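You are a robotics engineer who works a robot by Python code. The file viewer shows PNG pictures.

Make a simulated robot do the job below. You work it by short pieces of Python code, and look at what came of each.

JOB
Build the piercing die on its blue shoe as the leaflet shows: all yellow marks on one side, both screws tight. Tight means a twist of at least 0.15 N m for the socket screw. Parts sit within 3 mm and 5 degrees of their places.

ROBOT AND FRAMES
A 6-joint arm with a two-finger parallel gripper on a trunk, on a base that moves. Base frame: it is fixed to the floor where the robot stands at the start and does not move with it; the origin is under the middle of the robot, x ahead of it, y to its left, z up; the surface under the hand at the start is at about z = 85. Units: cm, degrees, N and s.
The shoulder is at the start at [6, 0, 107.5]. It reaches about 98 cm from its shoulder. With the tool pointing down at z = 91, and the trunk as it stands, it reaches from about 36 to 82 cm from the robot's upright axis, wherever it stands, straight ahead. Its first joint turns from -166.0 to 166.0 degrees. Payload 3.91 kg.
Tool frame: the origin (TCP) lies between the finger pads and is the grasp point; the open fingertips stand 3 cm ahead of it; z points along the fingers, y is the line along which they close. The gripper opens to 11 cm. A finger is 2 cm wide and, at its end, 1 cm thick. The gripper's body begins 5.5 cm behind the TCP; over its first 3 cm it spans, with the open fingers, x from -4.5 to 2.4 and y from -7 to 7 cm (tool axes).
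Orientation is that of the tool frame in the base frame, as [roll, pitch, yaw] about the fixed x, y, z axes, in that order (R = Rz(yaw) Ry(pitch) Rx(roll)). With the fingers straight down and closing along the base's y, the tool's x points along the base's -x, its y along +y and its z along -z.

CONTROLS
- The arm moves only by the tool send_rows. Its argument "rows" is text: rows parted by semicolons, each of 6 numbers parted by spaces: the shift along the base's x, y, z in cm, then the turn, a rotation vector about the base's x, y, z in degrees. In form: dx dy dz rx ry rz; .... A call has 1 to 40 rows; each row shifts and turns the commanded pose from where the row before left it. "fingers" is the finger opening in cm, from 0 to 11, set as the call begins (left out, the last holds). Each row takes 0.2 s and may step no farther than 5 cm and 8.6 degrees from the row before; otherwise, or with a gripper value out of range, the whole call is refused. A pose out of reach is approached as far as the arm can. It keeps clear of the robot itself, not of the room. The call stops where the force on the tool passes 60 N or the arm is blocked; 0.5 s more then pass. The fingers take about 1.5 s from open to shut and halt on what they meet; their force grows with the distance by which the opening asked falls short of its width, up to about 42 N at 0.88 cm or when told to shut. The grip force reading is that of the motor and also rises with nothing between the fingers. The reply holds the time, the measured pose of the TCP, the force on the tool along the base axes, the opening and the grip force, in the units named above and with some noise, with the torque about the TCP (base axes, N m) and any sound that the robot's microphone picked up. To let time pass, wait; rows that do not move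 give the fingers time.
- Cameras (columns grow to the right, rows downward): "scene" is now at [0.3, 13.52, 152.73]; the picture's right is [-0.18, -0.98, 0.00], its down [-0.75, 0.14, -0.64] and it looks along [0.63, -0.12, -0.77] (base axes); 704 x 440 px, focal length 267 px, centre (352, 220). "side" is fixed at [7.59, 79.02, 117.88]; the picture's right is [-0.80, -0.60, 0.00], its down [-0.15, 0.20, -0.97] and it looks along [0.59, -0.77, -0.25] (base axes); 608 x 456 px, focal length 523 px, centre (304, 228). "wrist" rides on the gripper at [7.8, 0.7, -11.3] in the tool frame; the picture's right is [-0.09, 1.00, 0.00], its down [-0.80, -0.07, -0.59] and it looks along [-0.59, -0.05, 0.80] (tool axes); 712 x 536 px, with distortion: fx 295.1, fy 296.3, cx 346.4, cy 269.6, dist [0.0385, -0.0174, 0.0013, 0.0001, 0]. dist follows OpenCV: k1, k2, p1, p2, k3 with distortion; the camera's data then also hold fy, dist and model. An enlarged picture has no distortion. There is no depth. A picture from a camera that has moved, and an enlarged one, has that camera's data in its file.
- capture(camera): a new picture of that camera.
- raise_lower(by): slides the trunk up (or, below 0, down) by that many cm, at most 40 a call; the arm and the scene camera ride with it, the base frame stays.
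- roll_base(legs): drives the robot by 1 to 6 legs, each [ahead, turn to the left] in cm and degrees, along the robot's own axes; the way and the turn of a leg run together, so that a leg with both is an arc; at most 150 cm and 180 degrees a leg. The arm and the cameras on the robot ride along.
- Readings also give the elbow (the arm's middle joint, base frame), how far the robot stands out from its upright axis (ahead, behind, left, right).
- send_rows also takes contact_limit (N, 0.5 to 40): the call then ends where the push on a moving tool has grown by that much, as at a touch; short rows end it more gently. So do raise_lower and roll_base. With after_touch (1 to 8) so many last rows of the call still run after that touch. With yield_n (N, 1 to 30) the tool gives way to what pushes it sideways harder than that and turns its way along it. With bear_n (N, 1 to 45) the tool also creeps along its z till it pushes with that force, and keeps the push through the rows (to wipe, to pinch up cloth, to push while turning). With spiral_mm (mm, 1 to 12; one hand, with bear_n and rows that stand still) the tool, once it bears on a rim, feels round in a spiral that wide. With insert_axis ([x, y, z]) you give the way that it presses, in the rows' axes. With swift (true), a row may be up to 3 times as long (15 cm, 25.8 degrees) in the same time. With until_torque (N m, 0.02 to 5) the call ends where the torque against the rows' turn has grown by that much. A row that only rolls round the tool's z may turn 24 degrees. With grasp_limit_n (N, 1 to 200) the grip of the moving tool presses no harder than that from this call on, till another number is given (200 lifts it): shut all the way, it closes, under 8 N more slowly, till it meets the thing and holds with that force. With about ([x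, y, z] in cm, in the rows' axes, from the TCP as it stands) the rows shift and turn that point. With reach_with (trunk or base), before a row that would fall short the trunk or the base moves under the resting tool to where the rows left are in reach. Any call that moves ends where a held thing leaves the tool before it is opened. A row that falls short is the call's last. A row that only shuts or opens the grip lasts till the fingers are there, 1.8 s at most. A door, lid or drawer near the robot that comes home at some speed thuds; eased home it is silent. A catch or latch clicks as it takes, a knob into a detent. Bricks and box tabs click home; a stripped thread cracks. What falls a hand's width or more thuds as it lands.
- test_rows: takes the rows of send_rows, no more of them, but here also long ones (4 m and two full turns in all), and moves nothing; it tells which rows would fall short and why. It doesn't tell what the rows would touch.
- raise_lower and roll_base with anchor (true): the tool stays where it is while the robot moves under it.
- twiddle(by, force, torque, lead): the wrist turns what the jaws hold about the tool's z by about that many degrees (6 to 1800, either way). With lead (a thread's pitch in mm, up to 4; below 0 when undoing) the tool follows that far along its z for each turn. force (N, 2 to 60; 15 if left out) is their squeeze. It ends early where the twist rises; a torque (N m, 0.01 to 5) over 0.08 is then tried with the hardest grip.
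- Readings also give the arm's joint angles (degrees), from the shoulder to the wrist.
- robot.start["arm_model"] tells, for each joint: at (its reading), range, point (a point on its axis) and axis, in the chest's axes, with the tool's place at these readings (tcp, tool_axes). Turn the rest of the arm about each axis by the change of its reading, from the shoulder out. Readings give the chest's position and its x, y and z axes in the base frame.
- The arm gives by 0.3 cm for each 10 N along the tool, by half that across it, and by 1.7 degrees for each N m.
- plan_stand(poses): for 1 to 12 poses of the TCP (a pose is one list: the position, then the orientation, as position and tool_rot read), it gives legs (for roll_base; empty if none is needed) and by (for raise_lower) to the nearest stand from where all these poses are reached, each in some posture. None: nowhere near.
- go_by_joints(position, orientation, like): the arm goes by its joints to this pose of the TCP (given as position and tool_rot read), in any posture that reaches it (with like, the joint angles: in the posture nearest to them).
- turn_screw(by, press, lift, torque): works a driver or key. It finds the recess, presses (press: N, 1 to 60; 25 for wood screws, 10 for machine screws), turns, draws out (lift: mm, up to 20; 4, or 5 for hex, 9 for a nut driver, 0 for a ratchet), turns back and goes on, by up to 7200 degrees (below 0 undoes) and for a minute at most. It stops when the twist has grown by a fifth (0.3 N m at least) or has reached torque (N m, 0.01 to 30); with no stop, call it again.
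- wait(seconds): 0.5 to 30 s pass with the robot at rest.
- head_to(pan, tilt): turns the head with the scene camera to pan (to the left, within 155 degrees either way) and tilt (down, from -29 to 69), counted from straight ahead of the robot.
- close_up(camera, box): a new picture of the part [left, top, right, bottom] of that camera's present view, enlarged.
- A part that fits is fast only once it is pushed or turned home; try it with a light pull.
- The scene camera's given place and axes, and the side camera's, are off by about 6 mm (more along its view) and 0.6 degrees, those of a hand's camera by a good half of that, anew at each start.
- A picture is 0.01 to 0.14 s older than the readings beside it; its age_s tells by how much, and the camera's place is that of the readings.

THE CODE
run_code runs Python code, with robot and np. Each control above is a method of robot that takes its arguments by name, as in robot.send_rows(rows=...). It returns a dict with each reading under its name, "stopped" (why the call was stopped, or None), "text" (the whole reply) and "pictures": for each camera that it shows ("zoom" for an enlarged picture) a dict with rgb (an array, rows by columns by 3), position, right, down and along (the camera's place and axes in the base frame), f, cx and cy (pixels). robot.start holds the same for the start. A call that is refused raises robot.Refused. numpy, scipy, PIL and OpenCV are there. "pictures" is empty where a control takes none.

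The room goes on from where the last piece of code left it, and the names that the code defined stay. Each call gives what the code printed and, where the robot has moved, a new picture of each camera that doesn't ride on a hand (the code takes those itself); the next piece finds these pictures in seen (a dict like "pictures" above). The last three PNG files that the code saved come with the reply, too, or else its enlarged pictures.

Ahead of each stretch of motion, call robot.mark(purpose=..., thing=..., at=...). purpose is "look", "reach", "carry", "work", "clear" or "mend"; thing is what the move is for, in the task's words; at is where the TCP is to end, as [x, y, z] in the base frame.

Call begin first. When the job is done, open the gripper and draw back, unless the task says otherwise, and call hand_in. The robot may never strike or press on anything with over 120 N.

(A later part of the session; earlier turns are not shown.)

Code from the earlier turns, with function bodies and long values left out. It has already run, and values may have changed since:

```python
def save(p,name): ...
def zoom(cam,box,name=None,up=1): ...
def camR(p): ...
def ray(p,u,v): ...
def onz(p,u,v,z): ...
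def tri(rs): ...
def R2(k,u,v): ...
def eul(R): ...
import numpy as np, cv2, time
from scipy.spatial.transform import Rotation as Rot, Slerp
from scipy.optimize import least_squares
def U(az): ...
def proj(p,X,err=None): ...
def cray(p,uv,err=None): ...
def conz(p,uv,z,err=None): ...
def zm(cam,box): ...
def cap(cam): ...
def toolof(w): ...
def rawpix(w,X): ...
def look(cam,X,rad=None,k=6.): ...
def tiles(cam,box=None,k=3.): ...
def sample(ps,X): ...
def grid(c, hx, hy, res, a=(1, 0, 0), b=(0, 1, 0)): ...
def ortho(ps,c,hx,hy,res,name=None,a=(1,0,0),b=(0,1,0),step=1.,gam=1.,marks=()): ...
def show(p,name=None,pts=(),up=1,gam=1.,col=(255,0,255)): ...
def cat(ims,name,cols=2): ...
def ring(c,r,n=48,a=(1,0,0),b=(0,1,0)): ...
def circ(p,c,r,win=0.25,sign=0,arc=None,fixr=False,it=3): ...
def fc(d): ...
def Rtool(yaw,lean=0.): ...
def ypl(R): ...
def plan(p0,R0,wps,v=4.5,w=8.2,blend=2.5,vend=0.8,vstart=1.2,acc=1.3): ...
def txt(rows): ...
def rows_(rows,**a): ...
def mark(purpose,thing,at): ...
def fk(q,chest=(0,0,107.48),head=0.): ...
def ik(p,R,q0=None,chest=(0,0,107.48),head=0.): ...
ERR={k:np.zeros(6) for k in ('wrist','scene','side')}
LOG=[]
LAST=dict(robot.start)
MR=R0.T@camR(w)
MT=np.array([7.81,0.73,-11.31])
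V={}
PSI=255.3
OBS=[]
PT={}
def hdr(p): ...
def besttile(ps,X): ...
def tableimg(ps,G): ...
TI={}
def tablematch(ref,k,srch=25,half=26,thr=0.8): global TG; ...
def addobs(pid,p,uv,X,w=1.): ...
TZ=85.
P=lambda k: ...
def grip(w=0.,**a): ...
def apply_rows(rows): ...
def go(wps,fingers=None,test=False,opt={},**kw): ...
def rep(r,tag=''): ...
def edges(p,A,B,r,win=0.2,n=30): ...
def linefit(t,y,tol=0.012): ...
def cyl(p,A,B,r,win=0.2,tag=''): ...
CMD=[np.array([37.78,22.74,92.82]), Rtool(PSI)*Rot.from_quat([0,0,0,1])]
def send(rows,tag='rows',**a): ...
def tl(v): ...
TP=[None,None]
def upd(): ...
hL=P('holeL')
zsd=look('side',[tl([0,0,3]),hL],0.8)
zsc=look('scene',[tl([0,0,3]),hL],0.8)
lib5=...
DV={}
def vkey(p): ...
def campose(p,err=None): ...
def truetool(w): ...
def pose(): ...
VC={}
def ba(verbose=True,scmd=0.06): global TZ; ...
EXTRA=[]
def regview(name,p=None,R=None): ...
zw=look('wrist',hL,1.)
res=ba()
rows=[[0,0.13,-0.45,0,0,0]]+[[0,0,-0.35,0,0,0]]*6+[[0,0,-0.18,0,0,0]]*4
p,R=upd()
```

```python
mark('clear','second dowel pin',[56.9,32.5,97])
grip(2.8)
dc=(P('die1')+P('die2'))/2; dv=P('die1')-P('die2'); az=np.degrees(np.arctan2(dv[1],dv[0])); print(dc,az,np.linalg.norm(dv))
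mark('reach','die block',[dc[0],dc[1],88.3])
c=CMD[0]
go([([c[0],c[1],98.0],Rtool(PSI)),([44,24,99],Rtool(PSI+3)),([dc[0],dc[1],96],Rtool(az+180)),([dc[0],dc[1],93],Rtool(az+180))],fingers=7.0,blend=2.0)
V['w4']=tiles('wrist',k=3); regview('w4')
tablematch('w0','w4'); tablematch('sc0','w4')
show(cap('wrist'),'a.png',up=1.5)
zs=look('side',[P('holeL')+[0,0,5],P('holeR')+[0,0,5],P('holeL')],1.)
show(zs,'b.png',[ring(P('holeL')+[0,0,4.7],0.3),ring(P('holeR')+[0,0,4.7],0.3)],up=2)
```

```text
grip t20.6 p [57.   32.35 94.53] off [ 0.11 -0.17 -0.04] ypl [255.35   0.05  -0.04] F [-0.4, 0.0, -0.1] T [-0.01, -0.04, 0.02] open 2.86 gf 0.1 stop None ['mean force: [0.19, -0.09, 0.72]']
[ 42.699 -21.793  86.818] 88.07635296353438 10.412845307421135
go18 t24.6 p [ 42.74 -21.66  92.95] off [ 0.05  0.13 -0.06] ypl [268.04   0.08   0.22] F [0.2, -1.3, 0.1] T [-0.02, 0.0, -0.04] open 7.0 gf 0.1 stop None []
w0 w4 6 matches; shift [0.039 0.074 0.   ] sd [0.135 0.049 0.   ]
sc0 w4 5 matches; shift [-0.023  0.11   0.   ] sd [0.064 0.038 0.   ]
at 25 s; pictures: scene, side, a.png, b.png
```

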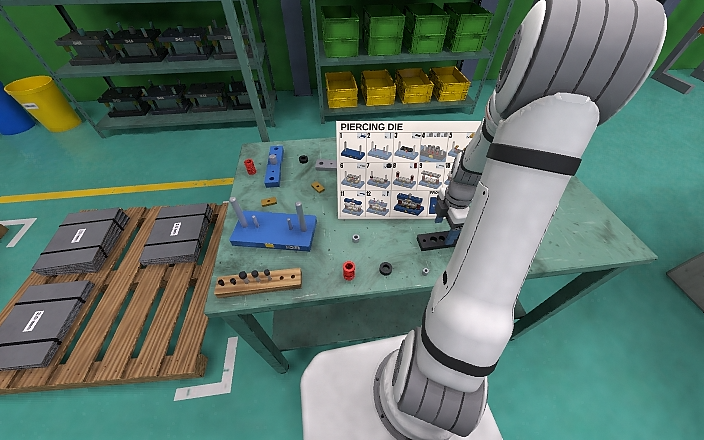

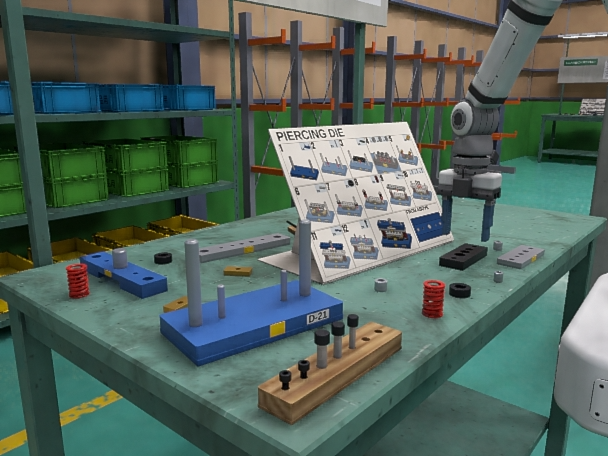

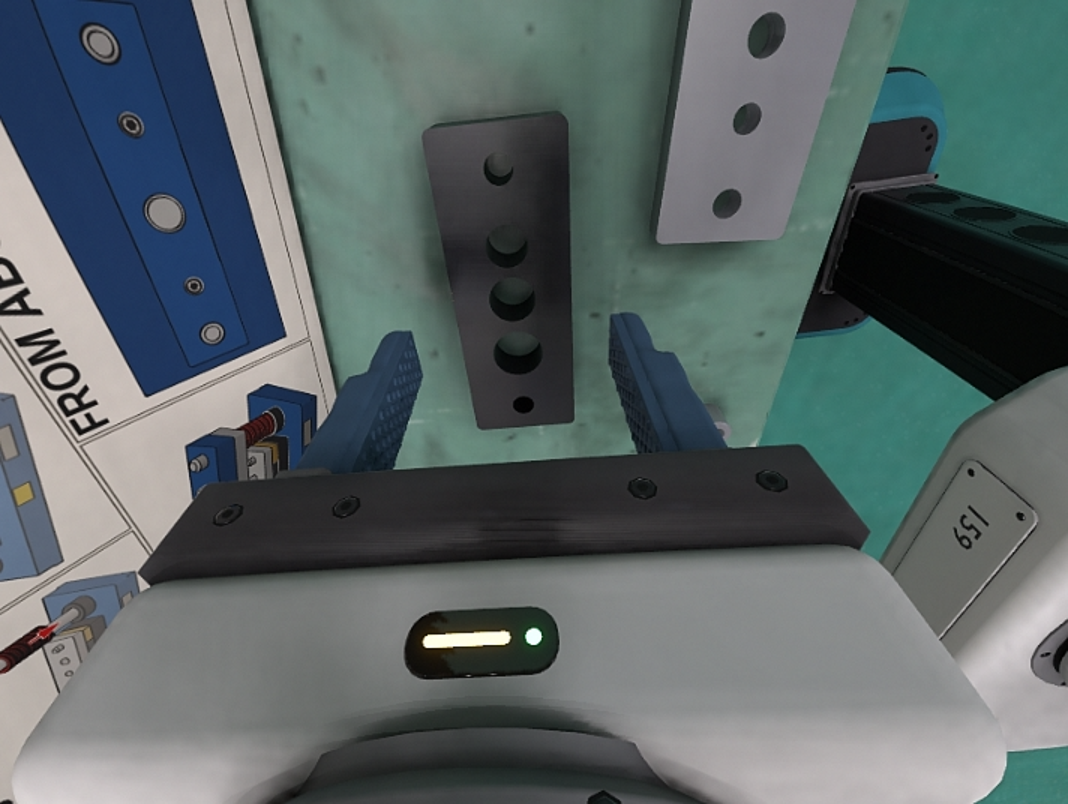

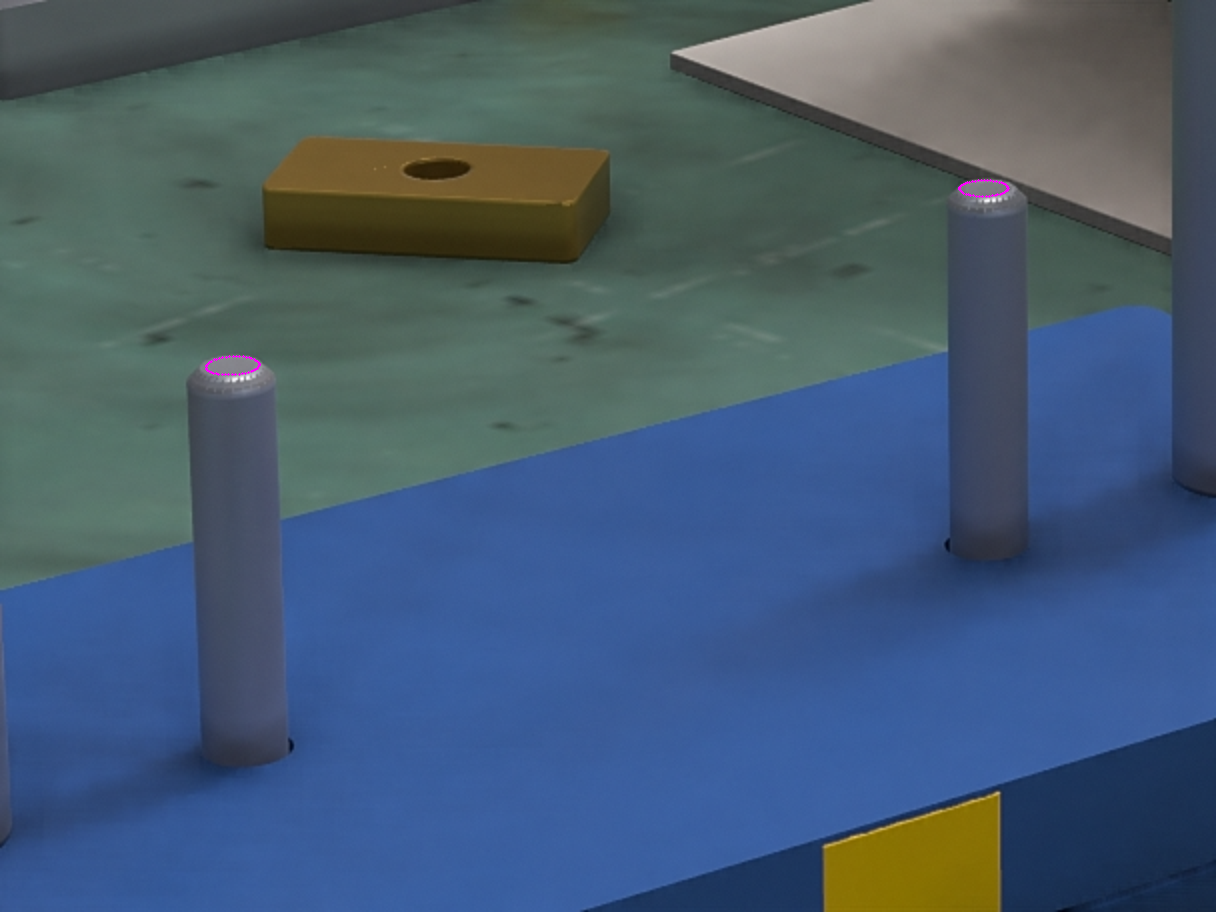

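```python
def addcirc(pid,views,c,r,w=1.5,**kw):
    out=[]
    for v in views:
        t=besttile(v,np.array(c,float)) if isinstance(v,list) else (0,v)
        if t is None: continue
        d=circ(t[1],c,r,**kw); print(pid,t[1]['cam'],fc(d))
        if d and d['n']>40: addobs(pid,t[1],d['uv'],d['c'],w); out.append(d)
    return out
ud=U(az)
for pid,s,r in (('die1',5.2,0.55),('die2',-5.2,0.55),('dieL',2.3,1.1),('dieM',-0.3,0.95),('dieS',-2.6,0.85)):
    c=dc+s*ud; c[2]=86.8
    addcirc(pid,[V['w4'],V['w0'],V['sc0']],c,r,win=0.3)
for pid,r in (('str1',0.55),('str2',0.55)):
    addcirc(pid,[V['w4'],V['w0']],P(pid),r,win=0.3)
res=ba()
for k in ('die1','die2','dieL','dieM','dieS','str1','str2','holeR','holeL'): print(k,res.get(k))
ortho(V['w4'],np.array([40,-23,86.8]),9,10,0.02,'a.png',gam=0.6,marks=[(P(k),0) for k in ('die1','die2','dieL','dieM','dieS') if k in PT])
```

```text
die1 wrist [ 42.879 -16.48   86.8  ] r0.524 n90 e0.004
die1 wrist [ 42.866 -16.603  86.8  ] r0.521 n90 e0.004
die1 scene [ 42.875 -16.606  86.8  ] r0.508 n85 e0.010
die2 wrist [ 42.558 -26.949  86.8  ] r0.529 n65 e0.002
die2 wrist [ 42.538 -27.014  86.8  ] r0.520 n90 e0.006
die2 scene [ 42.544 -27.009  86.8  ] r0.506 n59 e0.011
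dieL wrist [ 42.789 -19.402  86.8  ] r1.130 n71 e0.004
dieL wrist [ 42.776 -19.504  86.8  ] r1.123 n62 e0.006
dieL scene [ 42.778 -19.504  86.8  ] r1.112 n61 e0.010
dieM wrist [ 42.709 -22.019  86.8  ] r0.980 n72 e0.004
dieM wrist [ 42.692 -22.106  86.8  ] r0.972 n64 e0.005
dieM scene [ 42.692 -22.098  86.8  ] r0.958 n68 e0.010
dieS wrist [ 42.644 -24.23   86.8  ] r0.831 n69 e0.007
dieS wrist [ 42.624 -24.312  86.8  ] r0.822 n67 e0.005
dieS scene [ 42.633 -24.316  86.8  ] r0.807 n76 e0.011
str1 wrist [ 34.047 -24.575  86.217] r0.529 n90 e0.002
str1 wrist [ 34.07  -24.628  86.217] r0.525 n90 e0.003
str2 wrist [ 33.117 -35.026  86.181] r0.526 n90 e0.004
wrist [ 0.214  0.086 -0.328  0.094  0.009  0.036] sd [0.038 0.037 0.039 0.036 0.036 0.031] med res 0.0036
scene [-0.518 -0.087  0.848  0.121  0.409  0.093] sd [0.045 0.04  0.066 0.02  0.026 0.031] med res 0.0079
side [ 0.052  0.243 -0.485  0.182  0.146 -0.12 ] sd [0.066 0.039 0.079 0.017 0.037 0.015] med res 0.008
TZ 84.999
view [-0.018  0.048  0.005 -0.009  0.007 -0.013] true-cmd [ 0.03  -0.025  0.004] [-0.01  0.01 -0.01]
view [-0.055  0.002  0.043  0.091 -0.018  0.024] true-cmd [-0.062 -0.009  0.102] [-0.07 -0.18  0.09]
view [ 0.053  0.067  0.046 -0.015  0.095  0.012] true-cmd [0.081 0.017 0.064] [ 0.05 -0.03  0.04]
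view [-0.122  0.036 -0.031 -0.054  0.121  0.035] true-cmd [ 0.017 -0.114 -0.047] [ 0.02 -0.05  0.04]
view [-0.036 -0.055 -0.056 -0.044 -0.047 -0.061] true-cmd [ 0.032  0.064 -0.117] [ 0.04  0.17 -0.1 ]
die1 (array([ 42.875, -16.614,  86.809]), array([0.023, 0.015, 0.003, 0.002, 0.004, 0.002]))
die2 (array([ 42.541, -27.025,  86.802]), array([0.019, 0.012, 0.001, 0.005, 0.006]))
dieL (array([ 42.781, -19.517,  86.803]), array([0.   , 0.001, 0.   ]))
dieM (array([ 42.698, -22.119,  86.8  ]), array([0.   , 0.002, 0.005]))
dieS (array([ 42.63 , -24.323,  86.81 ]), array([0.   , 0.001, 0.002]))
str1 (array([ 34.072, -24.649,  86.209]), array([0.009, 0.008, 0.002, 0.002]))
str2 (array([ 33.122, -35.045,  86.177]), array([0.001, 0.008, 0.004]))
holeR (array([54.032, 22.476, 87.805]), array([0.02 , 0.012, 0.034, 0.006, 0.009, 0.015]))
holeL (array([56.891, 32.49 , 87.801]), array([0.015, 0.022, 0.013, 0.001, 0.007, 0.011]))
at 25 s; pictures: a.png
```

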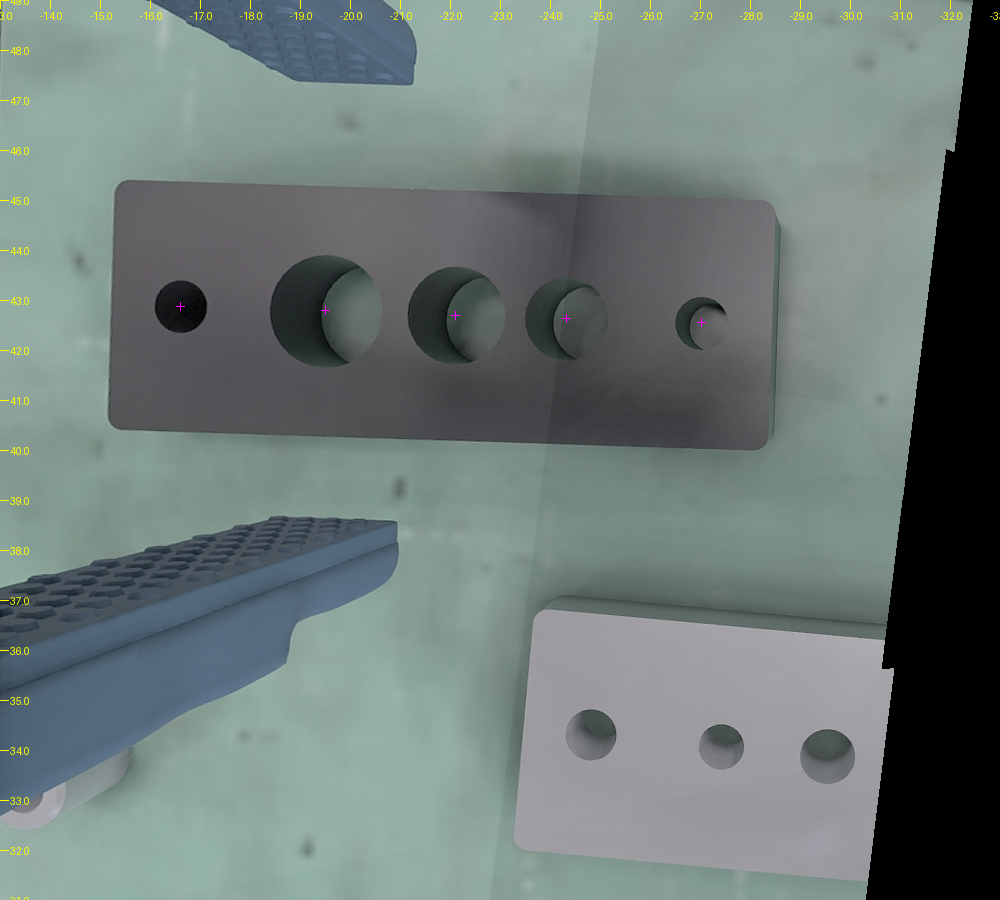

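```python
C=(P('holeL')+P('holeR'))/2; dv=P('holeL')-P('holeR'); AZ=np.degrees(np.arctan2(dv[1],dv[0])); u=U(AZ); n=U(AZ-90); print(C,AZ)
def sh(s,t=0,z=87.8): 
    q=C+s*u+t*n; q[2]=z; return q
mark('reach','die block',[42.7,-21.85,88.35])
go([([42.68,-21.88,88.4],Rtool(268.2))])
grip(0.)
V['g_die']=[look('wrist',[P('die1'),P('die2')],1.5)]
c=CMD[0]
wps=[([c[0],c[1],93.5],Rtool(268.2)),([42,-10,98],Rtool(185)),([41.5,16,98],Rtool(92)),(sh(0,-11,98),Rtool(AZ)),(sh(0,0,97.8),Rtool(AZ)),(sh(0,0,96.8),Rtool(AZ))]
pk,Rk=go(wps,test=True,blend=1.5)
for pp,RR in zip(pk,Rk):
    e=np.array([pp+RR.apply([a,b,0]) for a in np.linspace(-6.6,6.6,20) for b in (-2.5,2.5)]+[pp+RR.apply([a,b,0]) for a in (-6.6,6.6) for b in np.linspace(-2.5,2.5,6)])
    print(np.round(pp,1),round(ypl(RR)[0]),[round(np.linalg.norm(e[:,:2]-sh(s)[:2],axis=1).min()-0.9,1) for s in (9.2,-9.2)])
```

```text
[55.461 27.483 87.803] 74.06331799978624
go4 t25.8 p [ 42.97 -21.78  88.47] off [0.29 0.1  0.07] ypl [267.99   0.13   0.13] F [-0.8, 0.0, -0.5] T [0.02, 0.01, -0.01] open 7.0 gf 0.1 stop None []
grip t27.1 p [ 42.79 -21.93  88.47] off [ 0.11 -0.05  0.07] ypl [267.95  -0.04   0.22] F [0.5, 2.0, 0.3] T [0.24, 0.19, 0.0] open 4.96 gf 41.7 stop None ['mean force: [-0.1, -0.14, 0.46]']
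32 rows; every row is in reach
[ 42.7 -21.9  88.4] 268 [np.float64(52.3), np.float64(33.9)]
[ 42.7 -21.9  89.6] 268 [np.float64(52.3), np.float64(33.9)]
[ 42.7 -21.9  92. ] 268 [np.float64(52.3), np.float64(33.9)]
[ 42.6 -21.1  93.8] 263 [np.float64(51.7), np.float64(33.4)]
[ 42.6 -20.   94.2] 255 [np.float64(50.9), np.float64(32.5)]
[ 42.5 -18.9  94.6] 247 [np.float64(49.6), np.float64(31.2)]
[ 42.4 -17.7  95.1] 239 [np.float64(48.4), np.float64(30.0)]
[ 42.4 -16.6  95.5] 231 [np.float64(47.2), np.float64(28.8)]
[ 42.3 -15.5  95.9] 223 [np.float64(46.3), np.float64(27.9)]
[ 42.2 -14.3  96.4] 215 [np.float64(45.4), np.float64(27.0)]
[ 42.2 -13.2  96.8] 207 [np.float64(44.7), np.float64(26.4)]
[ 42.1 -12.1  97.2] 200 [np.float64(44.2), np.float64(25.8)]
[ 42.1 -10.9  97.6] 192 [np.float64(43.7), np.float64(25.4)]
[42.  -9.6 98. ] 184 [np.float64(43.2), np.float64(24.8)]
[41.9 -7.4 98. ] 176 [np.float64(41.8), np.float64(23.5)]
[41.9 -5.2 98. ] 168 [np.float64(40.6), np.float64(22.2)]
[41.9 -3.  98. ] 160 [np.float64(39.0), np.float64(20.7)]
[41.8 -0.7 98. ] 152 [np.float64(36.9), np.float64(18.9)]
[41.8  1.5 98. ] 144 [np.float64(34.3), np.float64(17.0)]
[41.7  3.7 98. ] 136 [np.float64(31.7), np.float64(15.1)]
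[41.7  5.9 98. ] 128 [np.float64(29.1), np.float64(13.3)]
[41.7  8.1 98. ] 120 [np.float64(26.6), np.float64(11.6)]
[41.6 10.4 98. ] 112 [np.float64(24.2), np.float64(10.2)]
[41.6 12.6 98. ] 104 [np.float64(22.0), np.float64(9.1)]
[41.5 14.8 98. ] 96 [np.float64(19.9), np.float64(8.4)]
[42.  18.2 98. ] 89 [np.float64(16.8), np.float64(7.5)]
[43.  22.5 98. ] 84 [np.float64(13.1), np.float64(6.9)]
[44.  26.7 98. ] 79 [np.float64(10.0), np.float64(6.9)]
[45.9 30.2 98. ] 74 [np.float64(7.0), np.float64(7.0)]
[50.1 29.  97.9] 74 [np.float64(3.2), np.float64(3.2)]
[53.2 28.1 97.8] 74 [np.float64(1.7), np.float64(1.7)]
[55.1 27.6 97.5] 74 [np.float64(1.7), np.float64(1.7)]
[55.5 27.5 96.8] 74 [np.float64(1.7), np.float64(1.7)]
at 27 s; pictures: scene, side, 234_zoom.png
```

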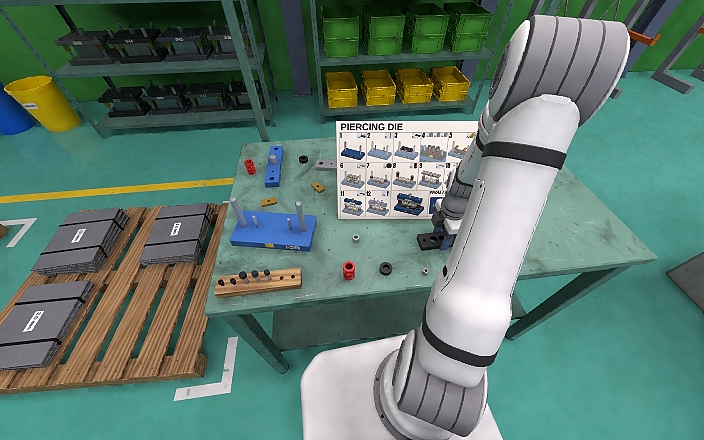

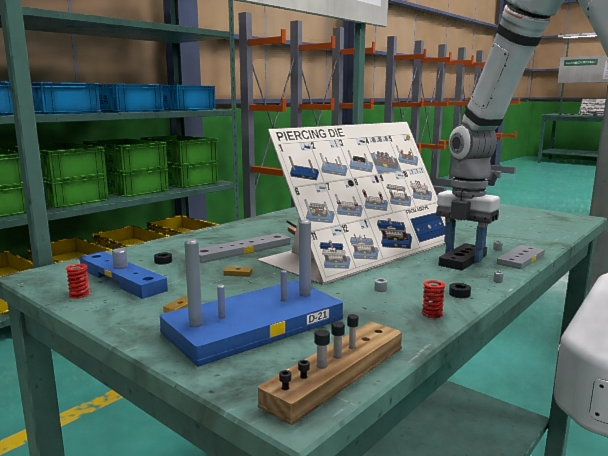

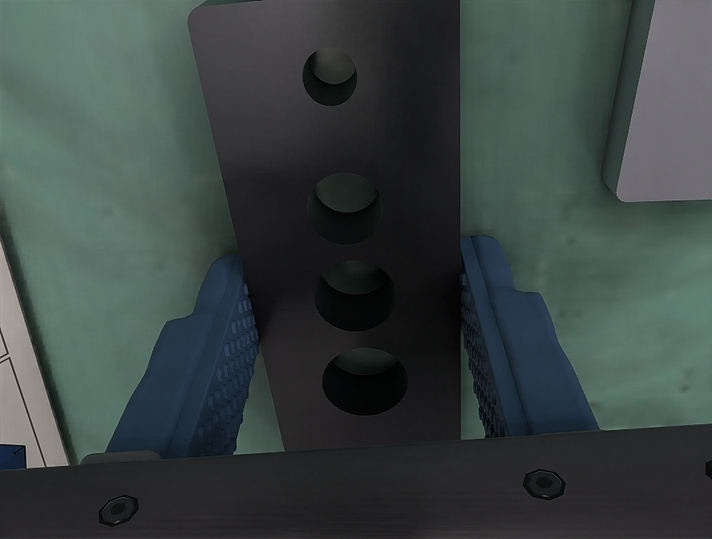

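```python
mark('carry','die block',sh(0,0,91.15))
r=go(wps,blend=1.5)
p,R=upd()
V['w5']=tiles('wrist',k=3); regview('w5')
tablematch('w0','w5'); tablematch('sc0','w5'); tablematch('w2','w5')
show(cap('wrist'),'a.png',up=1.5)
zsd=look('side',[sh(7,0,95),sh(-7,0,95),sh(7,0,88),sh(-7,0,88)],1.); zsc=look('scene',[sh(7,0,95),sh(-7,0,95),sh(7,0,88),sh(-7,0,88)],1.)
show(zsd,'b.png',up=2,gam=0.7); show(zsc,'c.png',up=2,gam=0.7)
```

```text
go32 t34.7 p [55.36 27.41 96.79] off [-0.09 -0.07 -0.02] ypl [74.18 -0.03 -0.09] F [-0.6, -0.3, -7.6] T [0.01, -0.02, 0.02] open 4.99 gf 41.3 stop None []
w0 w5 37 matches; shift [-0.086 -0.117  0.   ] sd [0.036 0.023 0.   ]
sc0 w5 52 matches; shift [-0.05  -0.124  0.   ] sd [0.032 0.022 0.   ]
w2 w5 53 matches; shift [-0.055 -0.118  0.   ] sd [0.035 0.021 0.   ]
at 35 s; pictures: scene, side, a.png, b.png, c.png
```

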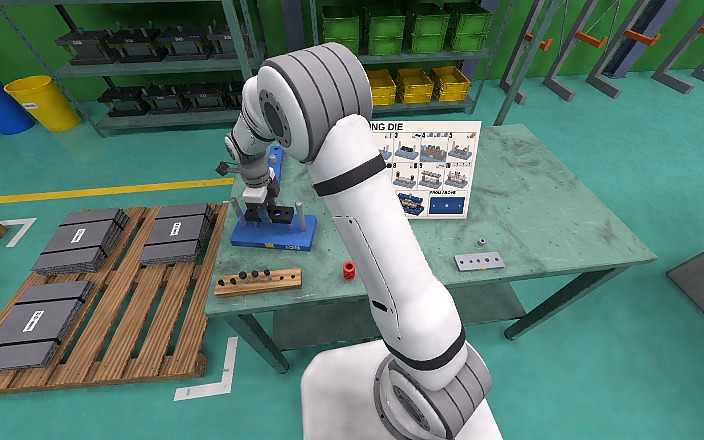

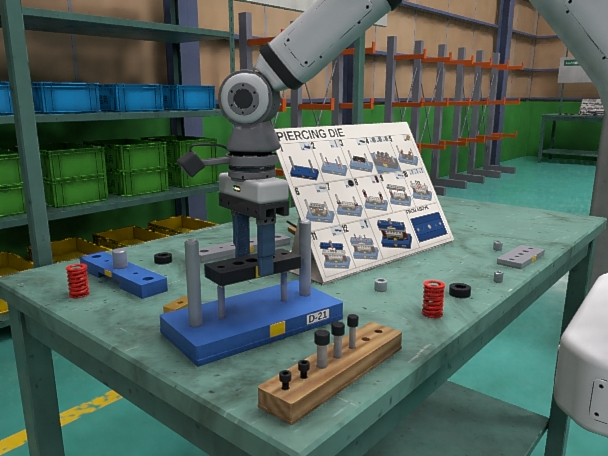

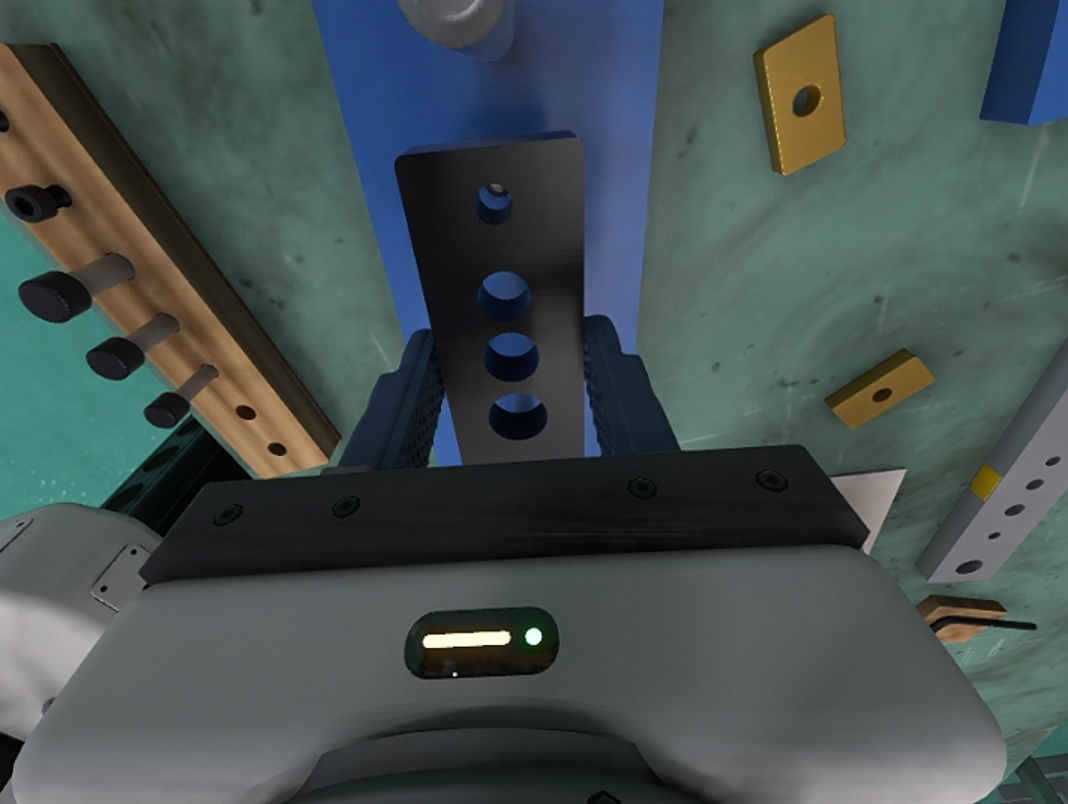

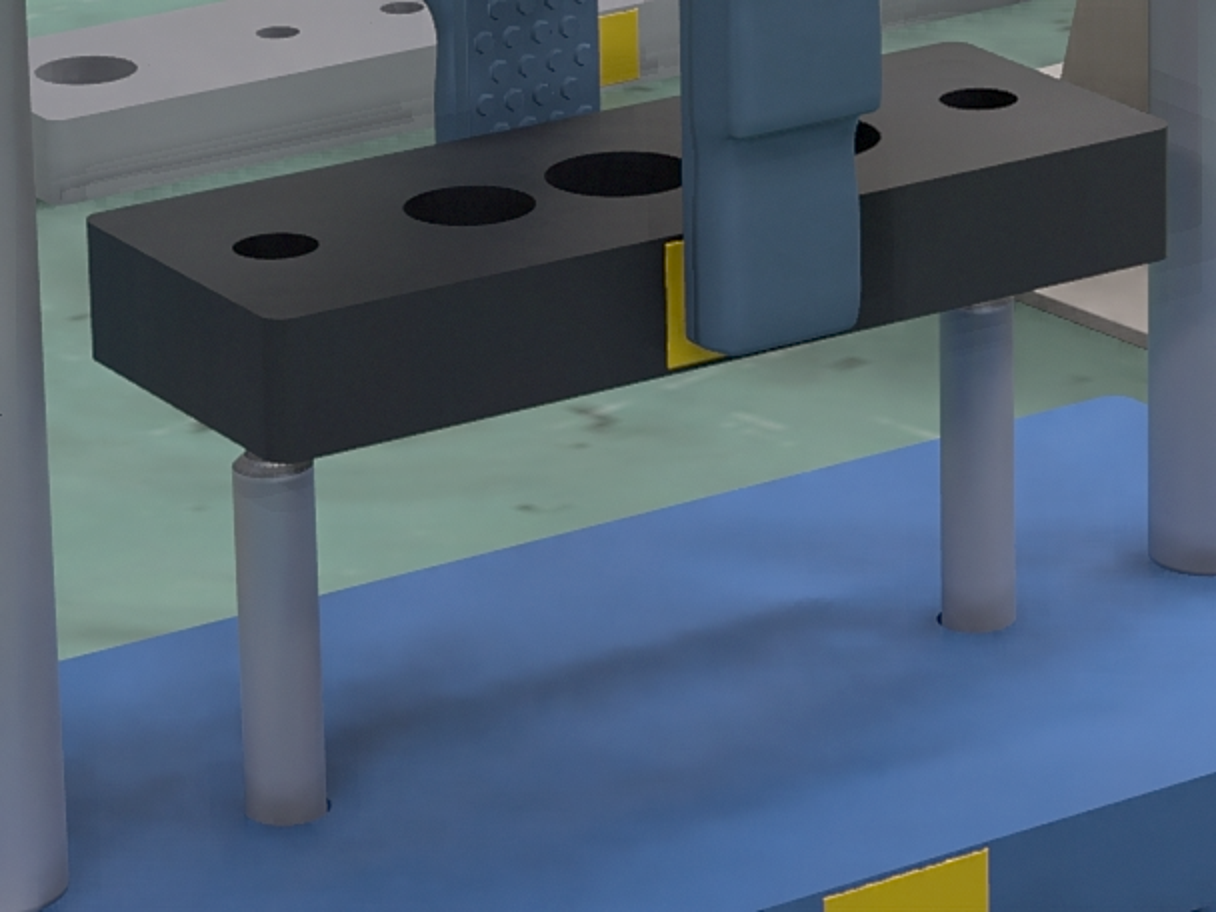

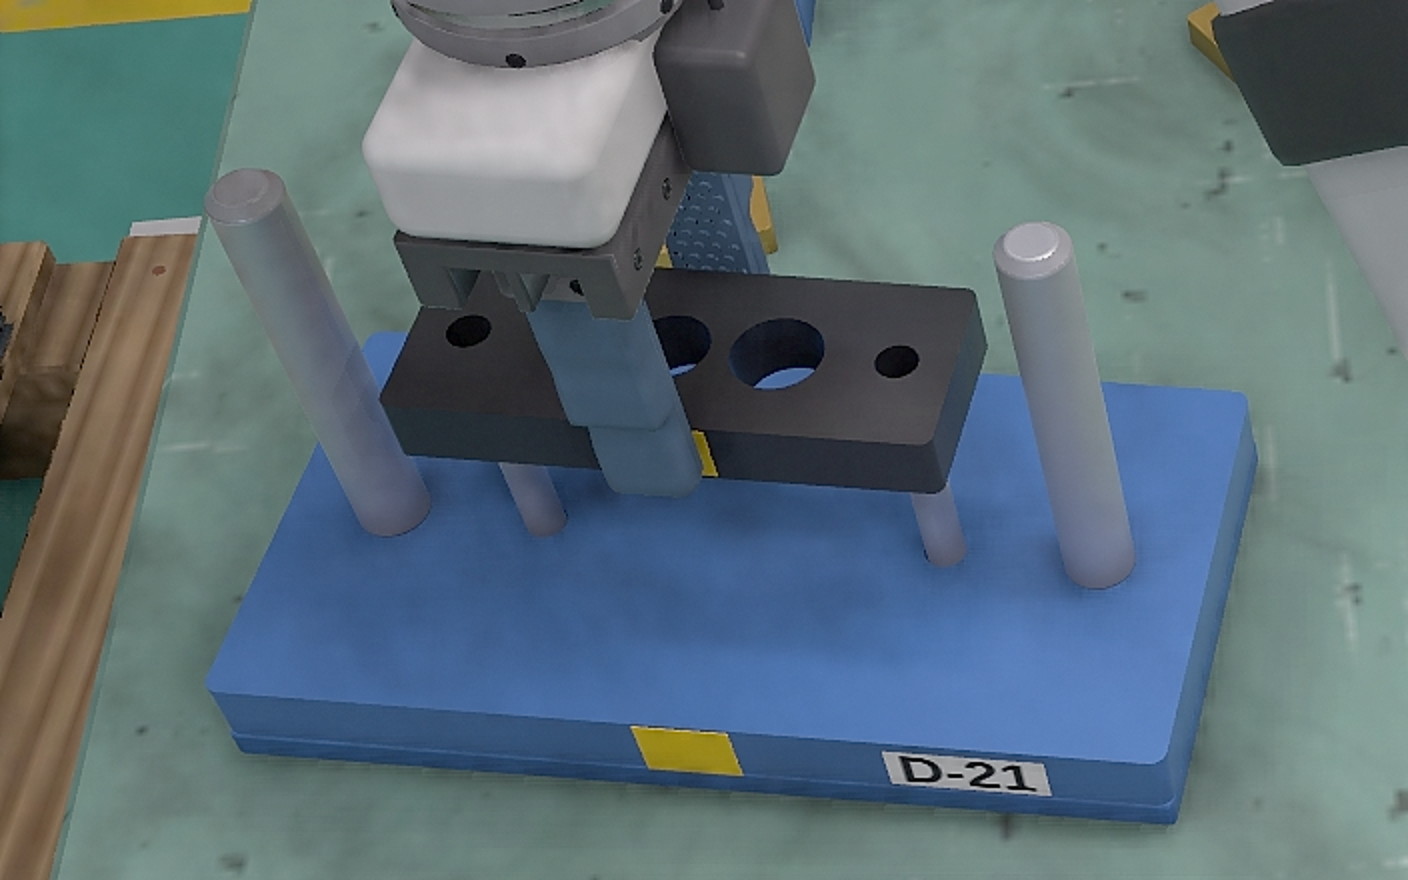

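```python
res=ba()
C=(P('holeL')+P('holeR'))/2; dv=P('holeL')-P('holeR'); AZ=np.degrees(np.arctan2(dv[1],dv[0])); u=U(AZ); n=U(AZ-90); print(C,AZ)
def st(X): return np.array([(X-C)@u,(X-C)@n,X[2]])
def tricirc(views,c,r,tag='',**kw):
    rs=[]
    for v in views:
        t=besttile(v,np.array(c,float)) if isinstance(v,list) else (0,v)
        if t is None: continue
        d=circ(t[1],c,r,**kw)
        if d and d['n']>35:
            rs.append(cray(t[1],d['uv'])); print('   ',t[1]['cam'],np.round(st(d['c']),3),'r%.3f n%d'%(d['r'],d['n']))
    if len(rs)>1:
        X,e=tri(rs); print(tag,'shoe coords',np.round(st(X),3),e); return X
for s in (5.2,-5.2):
    tricirc([zsd,zsc,V['w5']],sh(s,0,95.2),0.525,s,win=0.3)
for s in (5.2,-5.2):
    cyl(zsd,sh(s,0,92.1),sh(s,0,88.3),0.5,tag=s)
    cyl(zsc,sh(s,0,90),sh(s,0,88.3),0.5,tag=s)
for s,r in ((2.5,.825),(0.3,.975),(-2.3,1.125)): tricirc([V['w5'],zsd],sh(s,0,95.2),r,s)
print(st(pose()[0]),st(CMD[0]))
```

```text
wrist [ 0.21   0.069 -0.319  0.108  0.006  0.039] sd [0.025 0.027 0.035 0.03  0.034 0.034] med res 0.0037
scene [-0.515 -0.082  0.87   0.124  0.417  0.097] sd [0.04  0.035 0.066 0.018 0.025 0.028] med res 0.0079
side [ 0.057  0.245 -0.45   0.183  0.152 -0.118] sd [0.054 0.041 0.072 0.018 0.036 0.014] med res 0.0079
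TZ 84.999
view [-0.009  0.041  0.009 -0.011 -0.005 -0.015] true-cmd [ 0.042 -0.033  0.01 ] [-0.01 -0.   -0.02]
view [-0.056 -0.     0.052  0.098 -0.025  0.02 ] true-cmd [-0.061 -0.01   0.112] [-0.07 -0.19  0.08]
view [ 0.049  0.064  0.059 -0.012  0.093  0.007] true-cmd [0.078 0.015 0.077] [ 0.05 -0.03  0.04]
view [-0.126  0.03  -0.02  -0.048  0.117  0.032] true-cmd [ 0.014 -0.119 -0.035] [ 0.03 -0.05  0.03]
view [-0.042 -0.049 -0.045 -0.036 -0.044 -0.062] true-cmd [ 0.025  0.073 -0.104] [ 0.05  0.17 -0.1 ]
view [ 0.054  0.052 -0.039  0.022 -0.056 -0.018] true-cmd [-0.03  -0.015 -0.06 ] [0.07 0.02 0.09]
[55.458 27.463 87.802] 74.05560822769348
    side [ 5.19  -0.206 95.2  ] r0.510 n70
    scene [ 5.095 -0.086 95.2  ] r0.515 n74
    wrist [ 5.12  -0.049 95.2  ] r0.527 n87
5.2 shoe coords [ 5.114 -0.053 95.151] [0.008, 0.009, 0.004]
    side [-5.138 -0.306 95.2  ] r0.477 n53
    scene [-5.319 -0.095 95.2  ] r0.507 n84
    wrist [-5.135 -0.027 95.2  ] r0.571 n39
-5.2 shoe coords [-5.287 -0.035 95.096] [0.033, 0.022, 0.034]
5.2 side dir [-0.69 -0.73  0.  ] offA -0.034 offB -0.032 r 0.496 n 30
5.2 scene dir [ 0.31 -0.95  0.  ] offA -0.035 offB -0.028 r 0.506 n 26
-5.2 side dir [-0.77 -0.63  0.  ] offA 0.034 offB 0.042 r 0.493 n 30
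-5.2 scene dir [ 0.16 -0.99  0.  ] offA 0.024 offB 0.020 r 0.506 n 30
    wrist [ 2.435 -0.043 95.2  ] r0.825 n77
    side [ 2.509 -0.23  95.2  ] r0.804 n78
2.5 shoe coords [ 2.406 -0.047 95.132] [0.0, 0.0]
    wrist [ 0.25  -0.039 95.2  ] r0.970 n88
    side [ 0.351 -0.238 95.2  ] r0.937 n62
0.3 shoe coords [ 0.221 -0.04  95.13 ] [0.011, 0.011]
    wrist [-2.33  -0.031 95.2  ] r1.115 n82
[-0.009 -0.031 96.743] [ 0.013 -0.006 96.803]
at 35 s; pictures: none, as the robot has not moved
```

```python
mark('carry','die block',sh(0.1,0.04,91.25))
d=0.09*u+0.045*n
rows=[[d[0],d[1],-0.4,0,0,0]]+[[0,0,-0.3,0,0,0]]*3+[[0,0,-0.45,0,0,0]]*8+[[0,0,-0.25,0,0,0]]*2+[[0,0,-0.15,0,0,0]]*4
r=send(rows,contact_limit=10)
zsd=look('side',[sh(7,0,93),sh(-7,0,93),sh(7,0,88),sh(-7,0,88)],1.)
show(zsd,'a.png',[ring(sh(2.5,0,89.6),.825)],up=2,gam=0.7)
```

```text
rows18 t39.1 p [55.54 27.5  91.17] off [ 0.01 -0.05 -0.  ] ypl [73.99  0.03  0.02] F [-1.4, 0.3, -4.6] T [-0.17, 0.02, -0.06] open 4.99 gf 41.9 stop stopped in row 18: the force on the tool changed by as much as was asked ['']
at 39 s; pictures: scene, side, a.png
```

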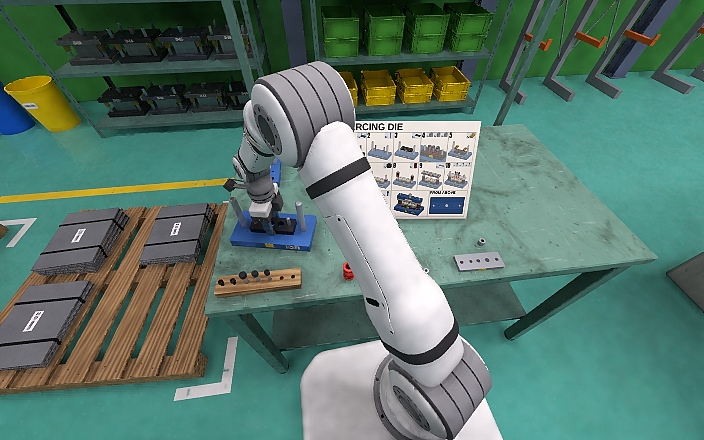

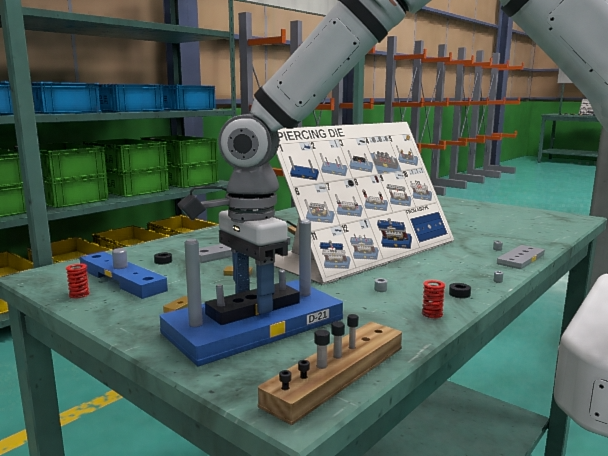

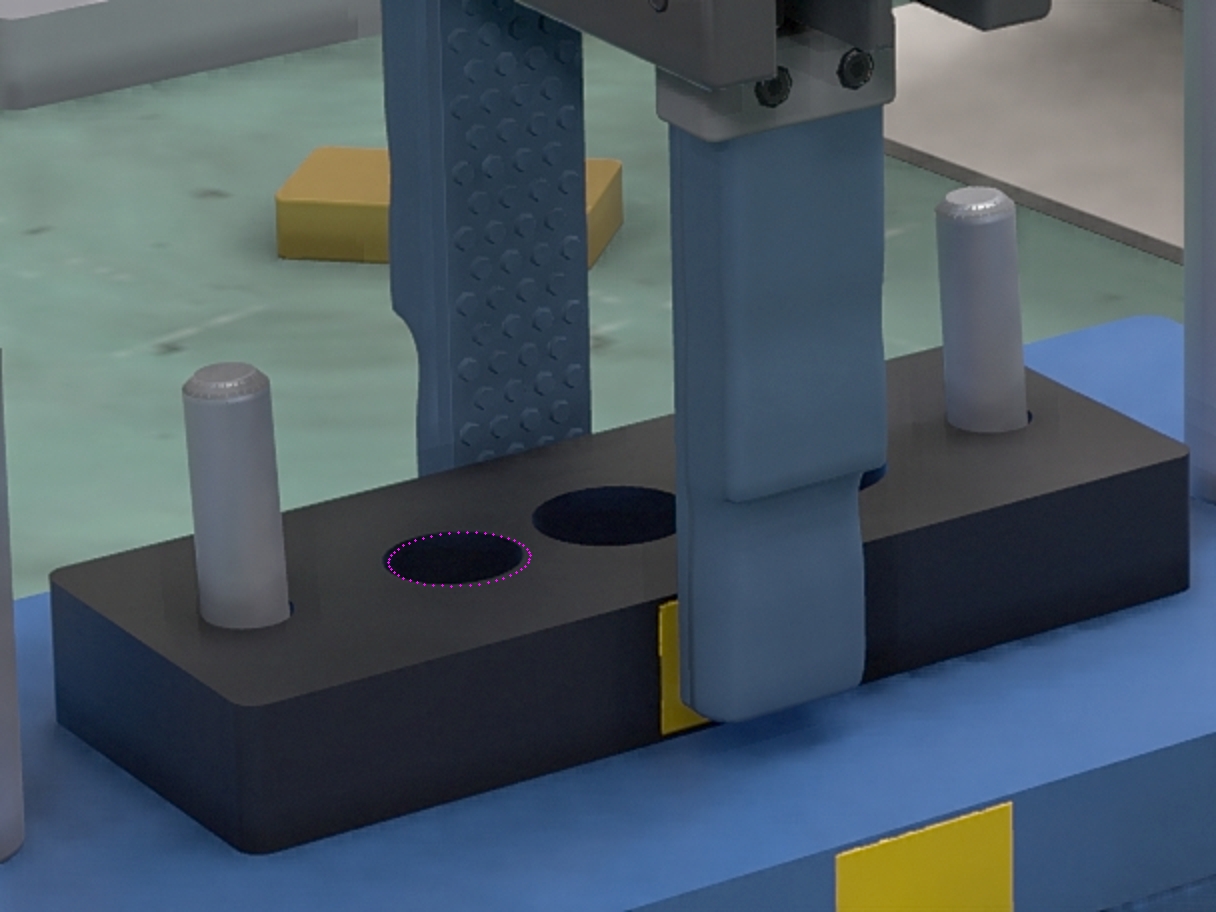

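```python
lib6=r'''
def fix(name,refs=('sc0','w0'),k=2.4,full=False):
    """take tiles and fix this wrist view on the bench texture"""
    V[name]=tiles('wrist',k=k); regview(name); n0=len(OBS)
    for r_ in refs: tablematch(r_,name)
    key=vkey(V[name][0]); ob=OBS[n0:]
    X=np.array([conz(o[1],o[2],TZ) for o in ob[0::2]]).reshape(-1,3); mine=ob[1::2]
    Rc=[camR(o[1]) for o in mine]
    def f(d):
        DV[key]=d; o,R=campose(V[name][0]); e=[]
        if len(mine):
            dc=np.array([[(q[2][0]-q[1]['cx'])/q[1]['f'],(q[2][1]-q[1]['cy'])/q[1]['f'],1] for q in mine])@R.T; dc/=np.linalg.norm(dc,axis=1,keepdims=True)
            e=np.cross(X-o,dc)/0.025; nn=np.linalg.norm(e,axis=1); e=(e*(np.sqrt(np.log1p((nn/1.5)**2))*1.5/(nn+1e-9))[:,None]).ravel()
        p,Rt=truetool(V[name][0])
        return np.r_[e,d/[.08,.08,.08,.08,.08,.08],(p-CMD[0])/0.08,np.degrees((Rt*CMD[1].inv()).as_rotvec())/0.15]
    s=least_squares(f,np.zeros(6),x_scale=0.1); f(s.x); TI.pop(name,None)
    p,R=truetool(V[name][0]); print('fix',np.round(s.x,3),'true-cmd',np.round(p-CMD[0],3),'ypl',np.round(ypl(R),2))
    if not full:
        for o in ob[0::2]: PT.pop(o[0],None)
        del OBS[n0:]
    TP[0],TP[1]=p,R
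    return p,R
'''
open('lib6.py','w').write(lib6); exec(lib6)
mark('clear','die block',sh(0,0,95))
grip(6.2)
b=P('bushL'); print(b)
mark('reach','large die bush',[b[0],b[1],89.05])
c=CMD[0]
go([([c[0],c[1],95.5],Rtool(AZ)),(sh(-1,-9,96),Rtool(AZ)),([b[0],b[1],95],Rtool(AZ)),([b[0],b[1],91.5],Rtool(AZ))],blend=1.5)
fix('w6')
b[2]=86.8
zb=look('wrist',b,1.6); d=circ(zb,b,0.62,sign=1); print(fc(d))
for v in ('w0','sc0'): print(fc(circ(besttile(V[v],b)[1],b,0.62,sign=1)))
ortho(zb,b,2,2,0.006,'a.png',step=.5,marks=[(d['c'],d['r'])])
show(cap('wrist'),'b.png')
```

```text
grip t40.1 p [55.57 27.51 91.16] off [ 0.05 -0.04 -0.02] ypl [73.99  0.04  0.  ] F [0.5, 1.3, 0.4] T [-0.04, 0.03, -0.01] open 6.17 gf 0.1 stop None ['mean force: [-0.61, 0.0, -1.38]']
[47.98   3.337 86.803]
go13 t43.0 p [48.04  3.25 91.46] off [ 0.06 -0.09 -0.04] ypl [74.03  0.03 -0.06] F [0.2, 0.1, 0.1] T [-0.01, -0.03, -0.01] open 6.17 gf 0.1 stop None []
sc0 w6 15 matches; shift [-0.047 -0.107  0.   ] sd [0.022 0.022 0.   ]
w0 w6 16 matches; shift [-0.049 -0.112  0.   ] sd [0.052 0.065 0.   ]
fix [ 0.03   0.117  0.003  0.002 -0.041  0.039] true-cmd [ 0.102  0.026 -0.037] ypl [74.07  0.01 -0.02]
[47.984  3.334 86.8  ] r0.631 n90 e0.004
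[47.981  3.351 86.8  ] r0.626 n90 e0.005
[47.993  3.345 86.8  ] r0.617 n86 e0.011
at 43 s; pictures: scene, side, a.png, b.png
```

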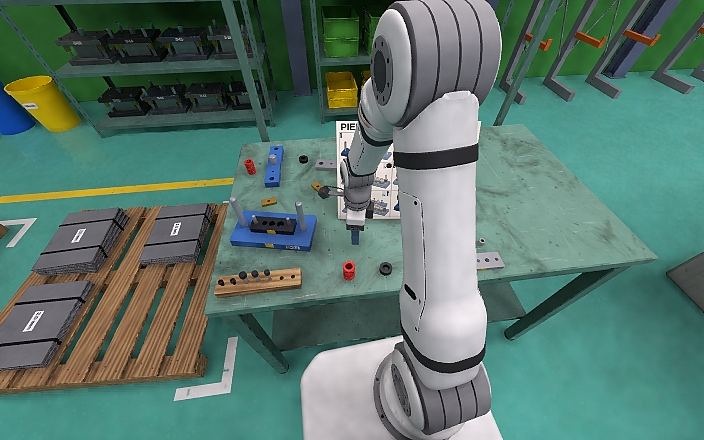

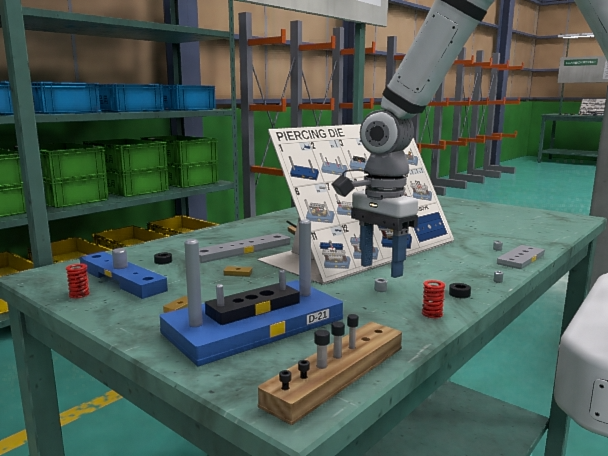

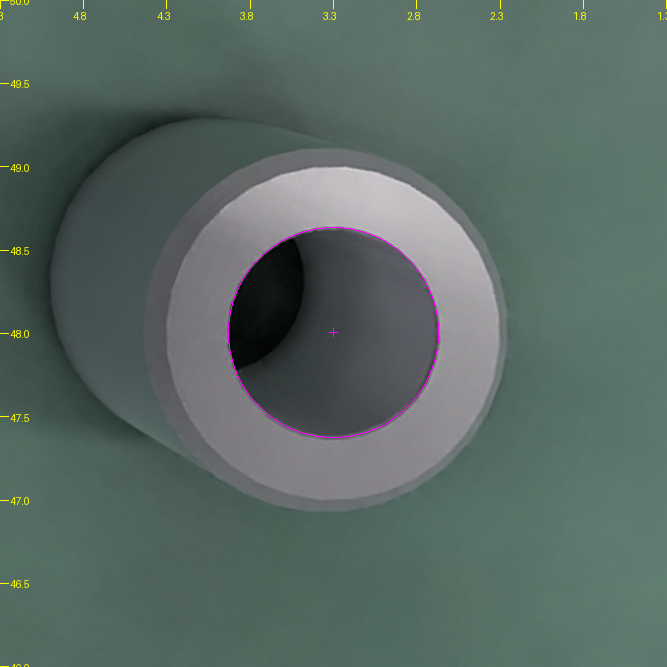

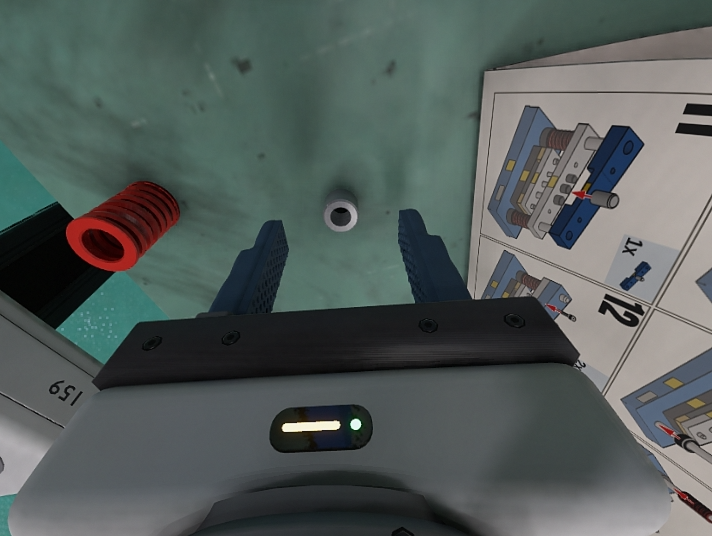

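```python
mark('reach','large die bush',[47.98,3.34,89.05])
go([([47.90,3.32,89.09],Rtool(AZ))],fingers=3.6)
grip(0.)
mark('carry','large die bush',sh(-2.3,0,92.7))
c=CMD[0]
go([([c[0],c[1],95.3],Rtool(AZ)),(sh(-3,-7.5,95.5),Rtool(AZ)),(sh(-2.3,0,95.3),Rtool(AZ)),(sh(-2.3,0,94.4),Rtool(AZ))],blend=1.5)
fix('w7')
zw=look('wrist',[tl([0,0,2.25]),sh(-2.3,0,89.6),sh(2.5,0,89.6)],1.4); zsd=look('side',[tl([0,0,2]),sh(-2.3,0,89.6)],2); zsc=look('scene',[tl([0,0,2]),sh(-2.3,0,89.6)],2)
cat([show(z,gam=0.7) for z in (zw,zsd,zsc)],'a.png')
print('tool',st(TP[0]))
tricirc([zw,zsd],tl([0,0,2.25]),0.625,'bush',sign=1)
for s,r in ((2.5,.825),(0.3,.975),(-2.3,1.125)): tricirc([zw,zsd,zsc],sh(s,0,89.6),r,s)
```

```text
go3 t44.0 p [47.87  3.4  88.97] off [-0.03  0.08 -0.12] ypl [74.04  0.1  -0.09] F [-0.1, -0.1, 0.6] T [-0.02, 0.0, -0.02] open 3.58 gf 0.0 stop None []
grip t45.3 p [47.84  3.38 89.11] off [-0.06  0.06  0.02] ypl [74.05  0.06 -0.03] F [0.5, 0.5, 3.5] T [0.01, 0.03, 0.01] open 2.02 gf 42.3 stop None ['mean force: [0.03, 0.1, 0.13]']
go11 t48.0 p [54.95 25.34 94.27] off [ 0.12  0.09 -0.13] ypl [74.12  0.1  -0.03] F [0.2, -0.3, -0.7] T [0.01, -0.01, -0.02] open 2.02 gf 42.5 stop None []
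sc0 w7 45 matches; shift [0.037 0.018 0.   ] sd [0.04  0.024 0.   ]
w0 w7 34 matches; shift [-0.013  0.026  0.   ] sd [0.038 0.024 0.   ]
fix [-0.003 -0.059 -0.049  0.023 -0.01  -0.023] true-cmd [ 0.121  0.034 -0.182] ypl [74.1   0.08 -0.02]
tool [-2.233  0.106 94.221]
    wrist [-2.269  0.095 91.971] r0.631 n90
    wrist [ 2.548  0.082 89.6  ] r0.825 n75
    side [ 2.545  0.072 89.6  ] r0.812 n87
    scene [ 2.559  0.097 89.6  ] r0.812 n86
2.5 shoe coords [ 2.548  0.082 89.605] [0.001, 0.011, 0.01]
    wrist [ 0.346  0.084 89.6  ] r0.976 n90
    side [ 0.345  0.072 89.6  ] r0.963 n88
    scene [ 0.358  0.092 89.6  ] r0.960 n47
0.3 shoe coords [ 0.348  0.082 89.604] [0.002, 0.009, 0.009]
    wrist [-2.265  0.082 89.6  ] r1.134 n49
    side [-2.256  0.076 89.6  ] r1.116 n68
-2.3 shoe coords [-2.264  0.083 89.597] [0.003, 0.003]
at 48 s; pictures: scene, side, a.png
```

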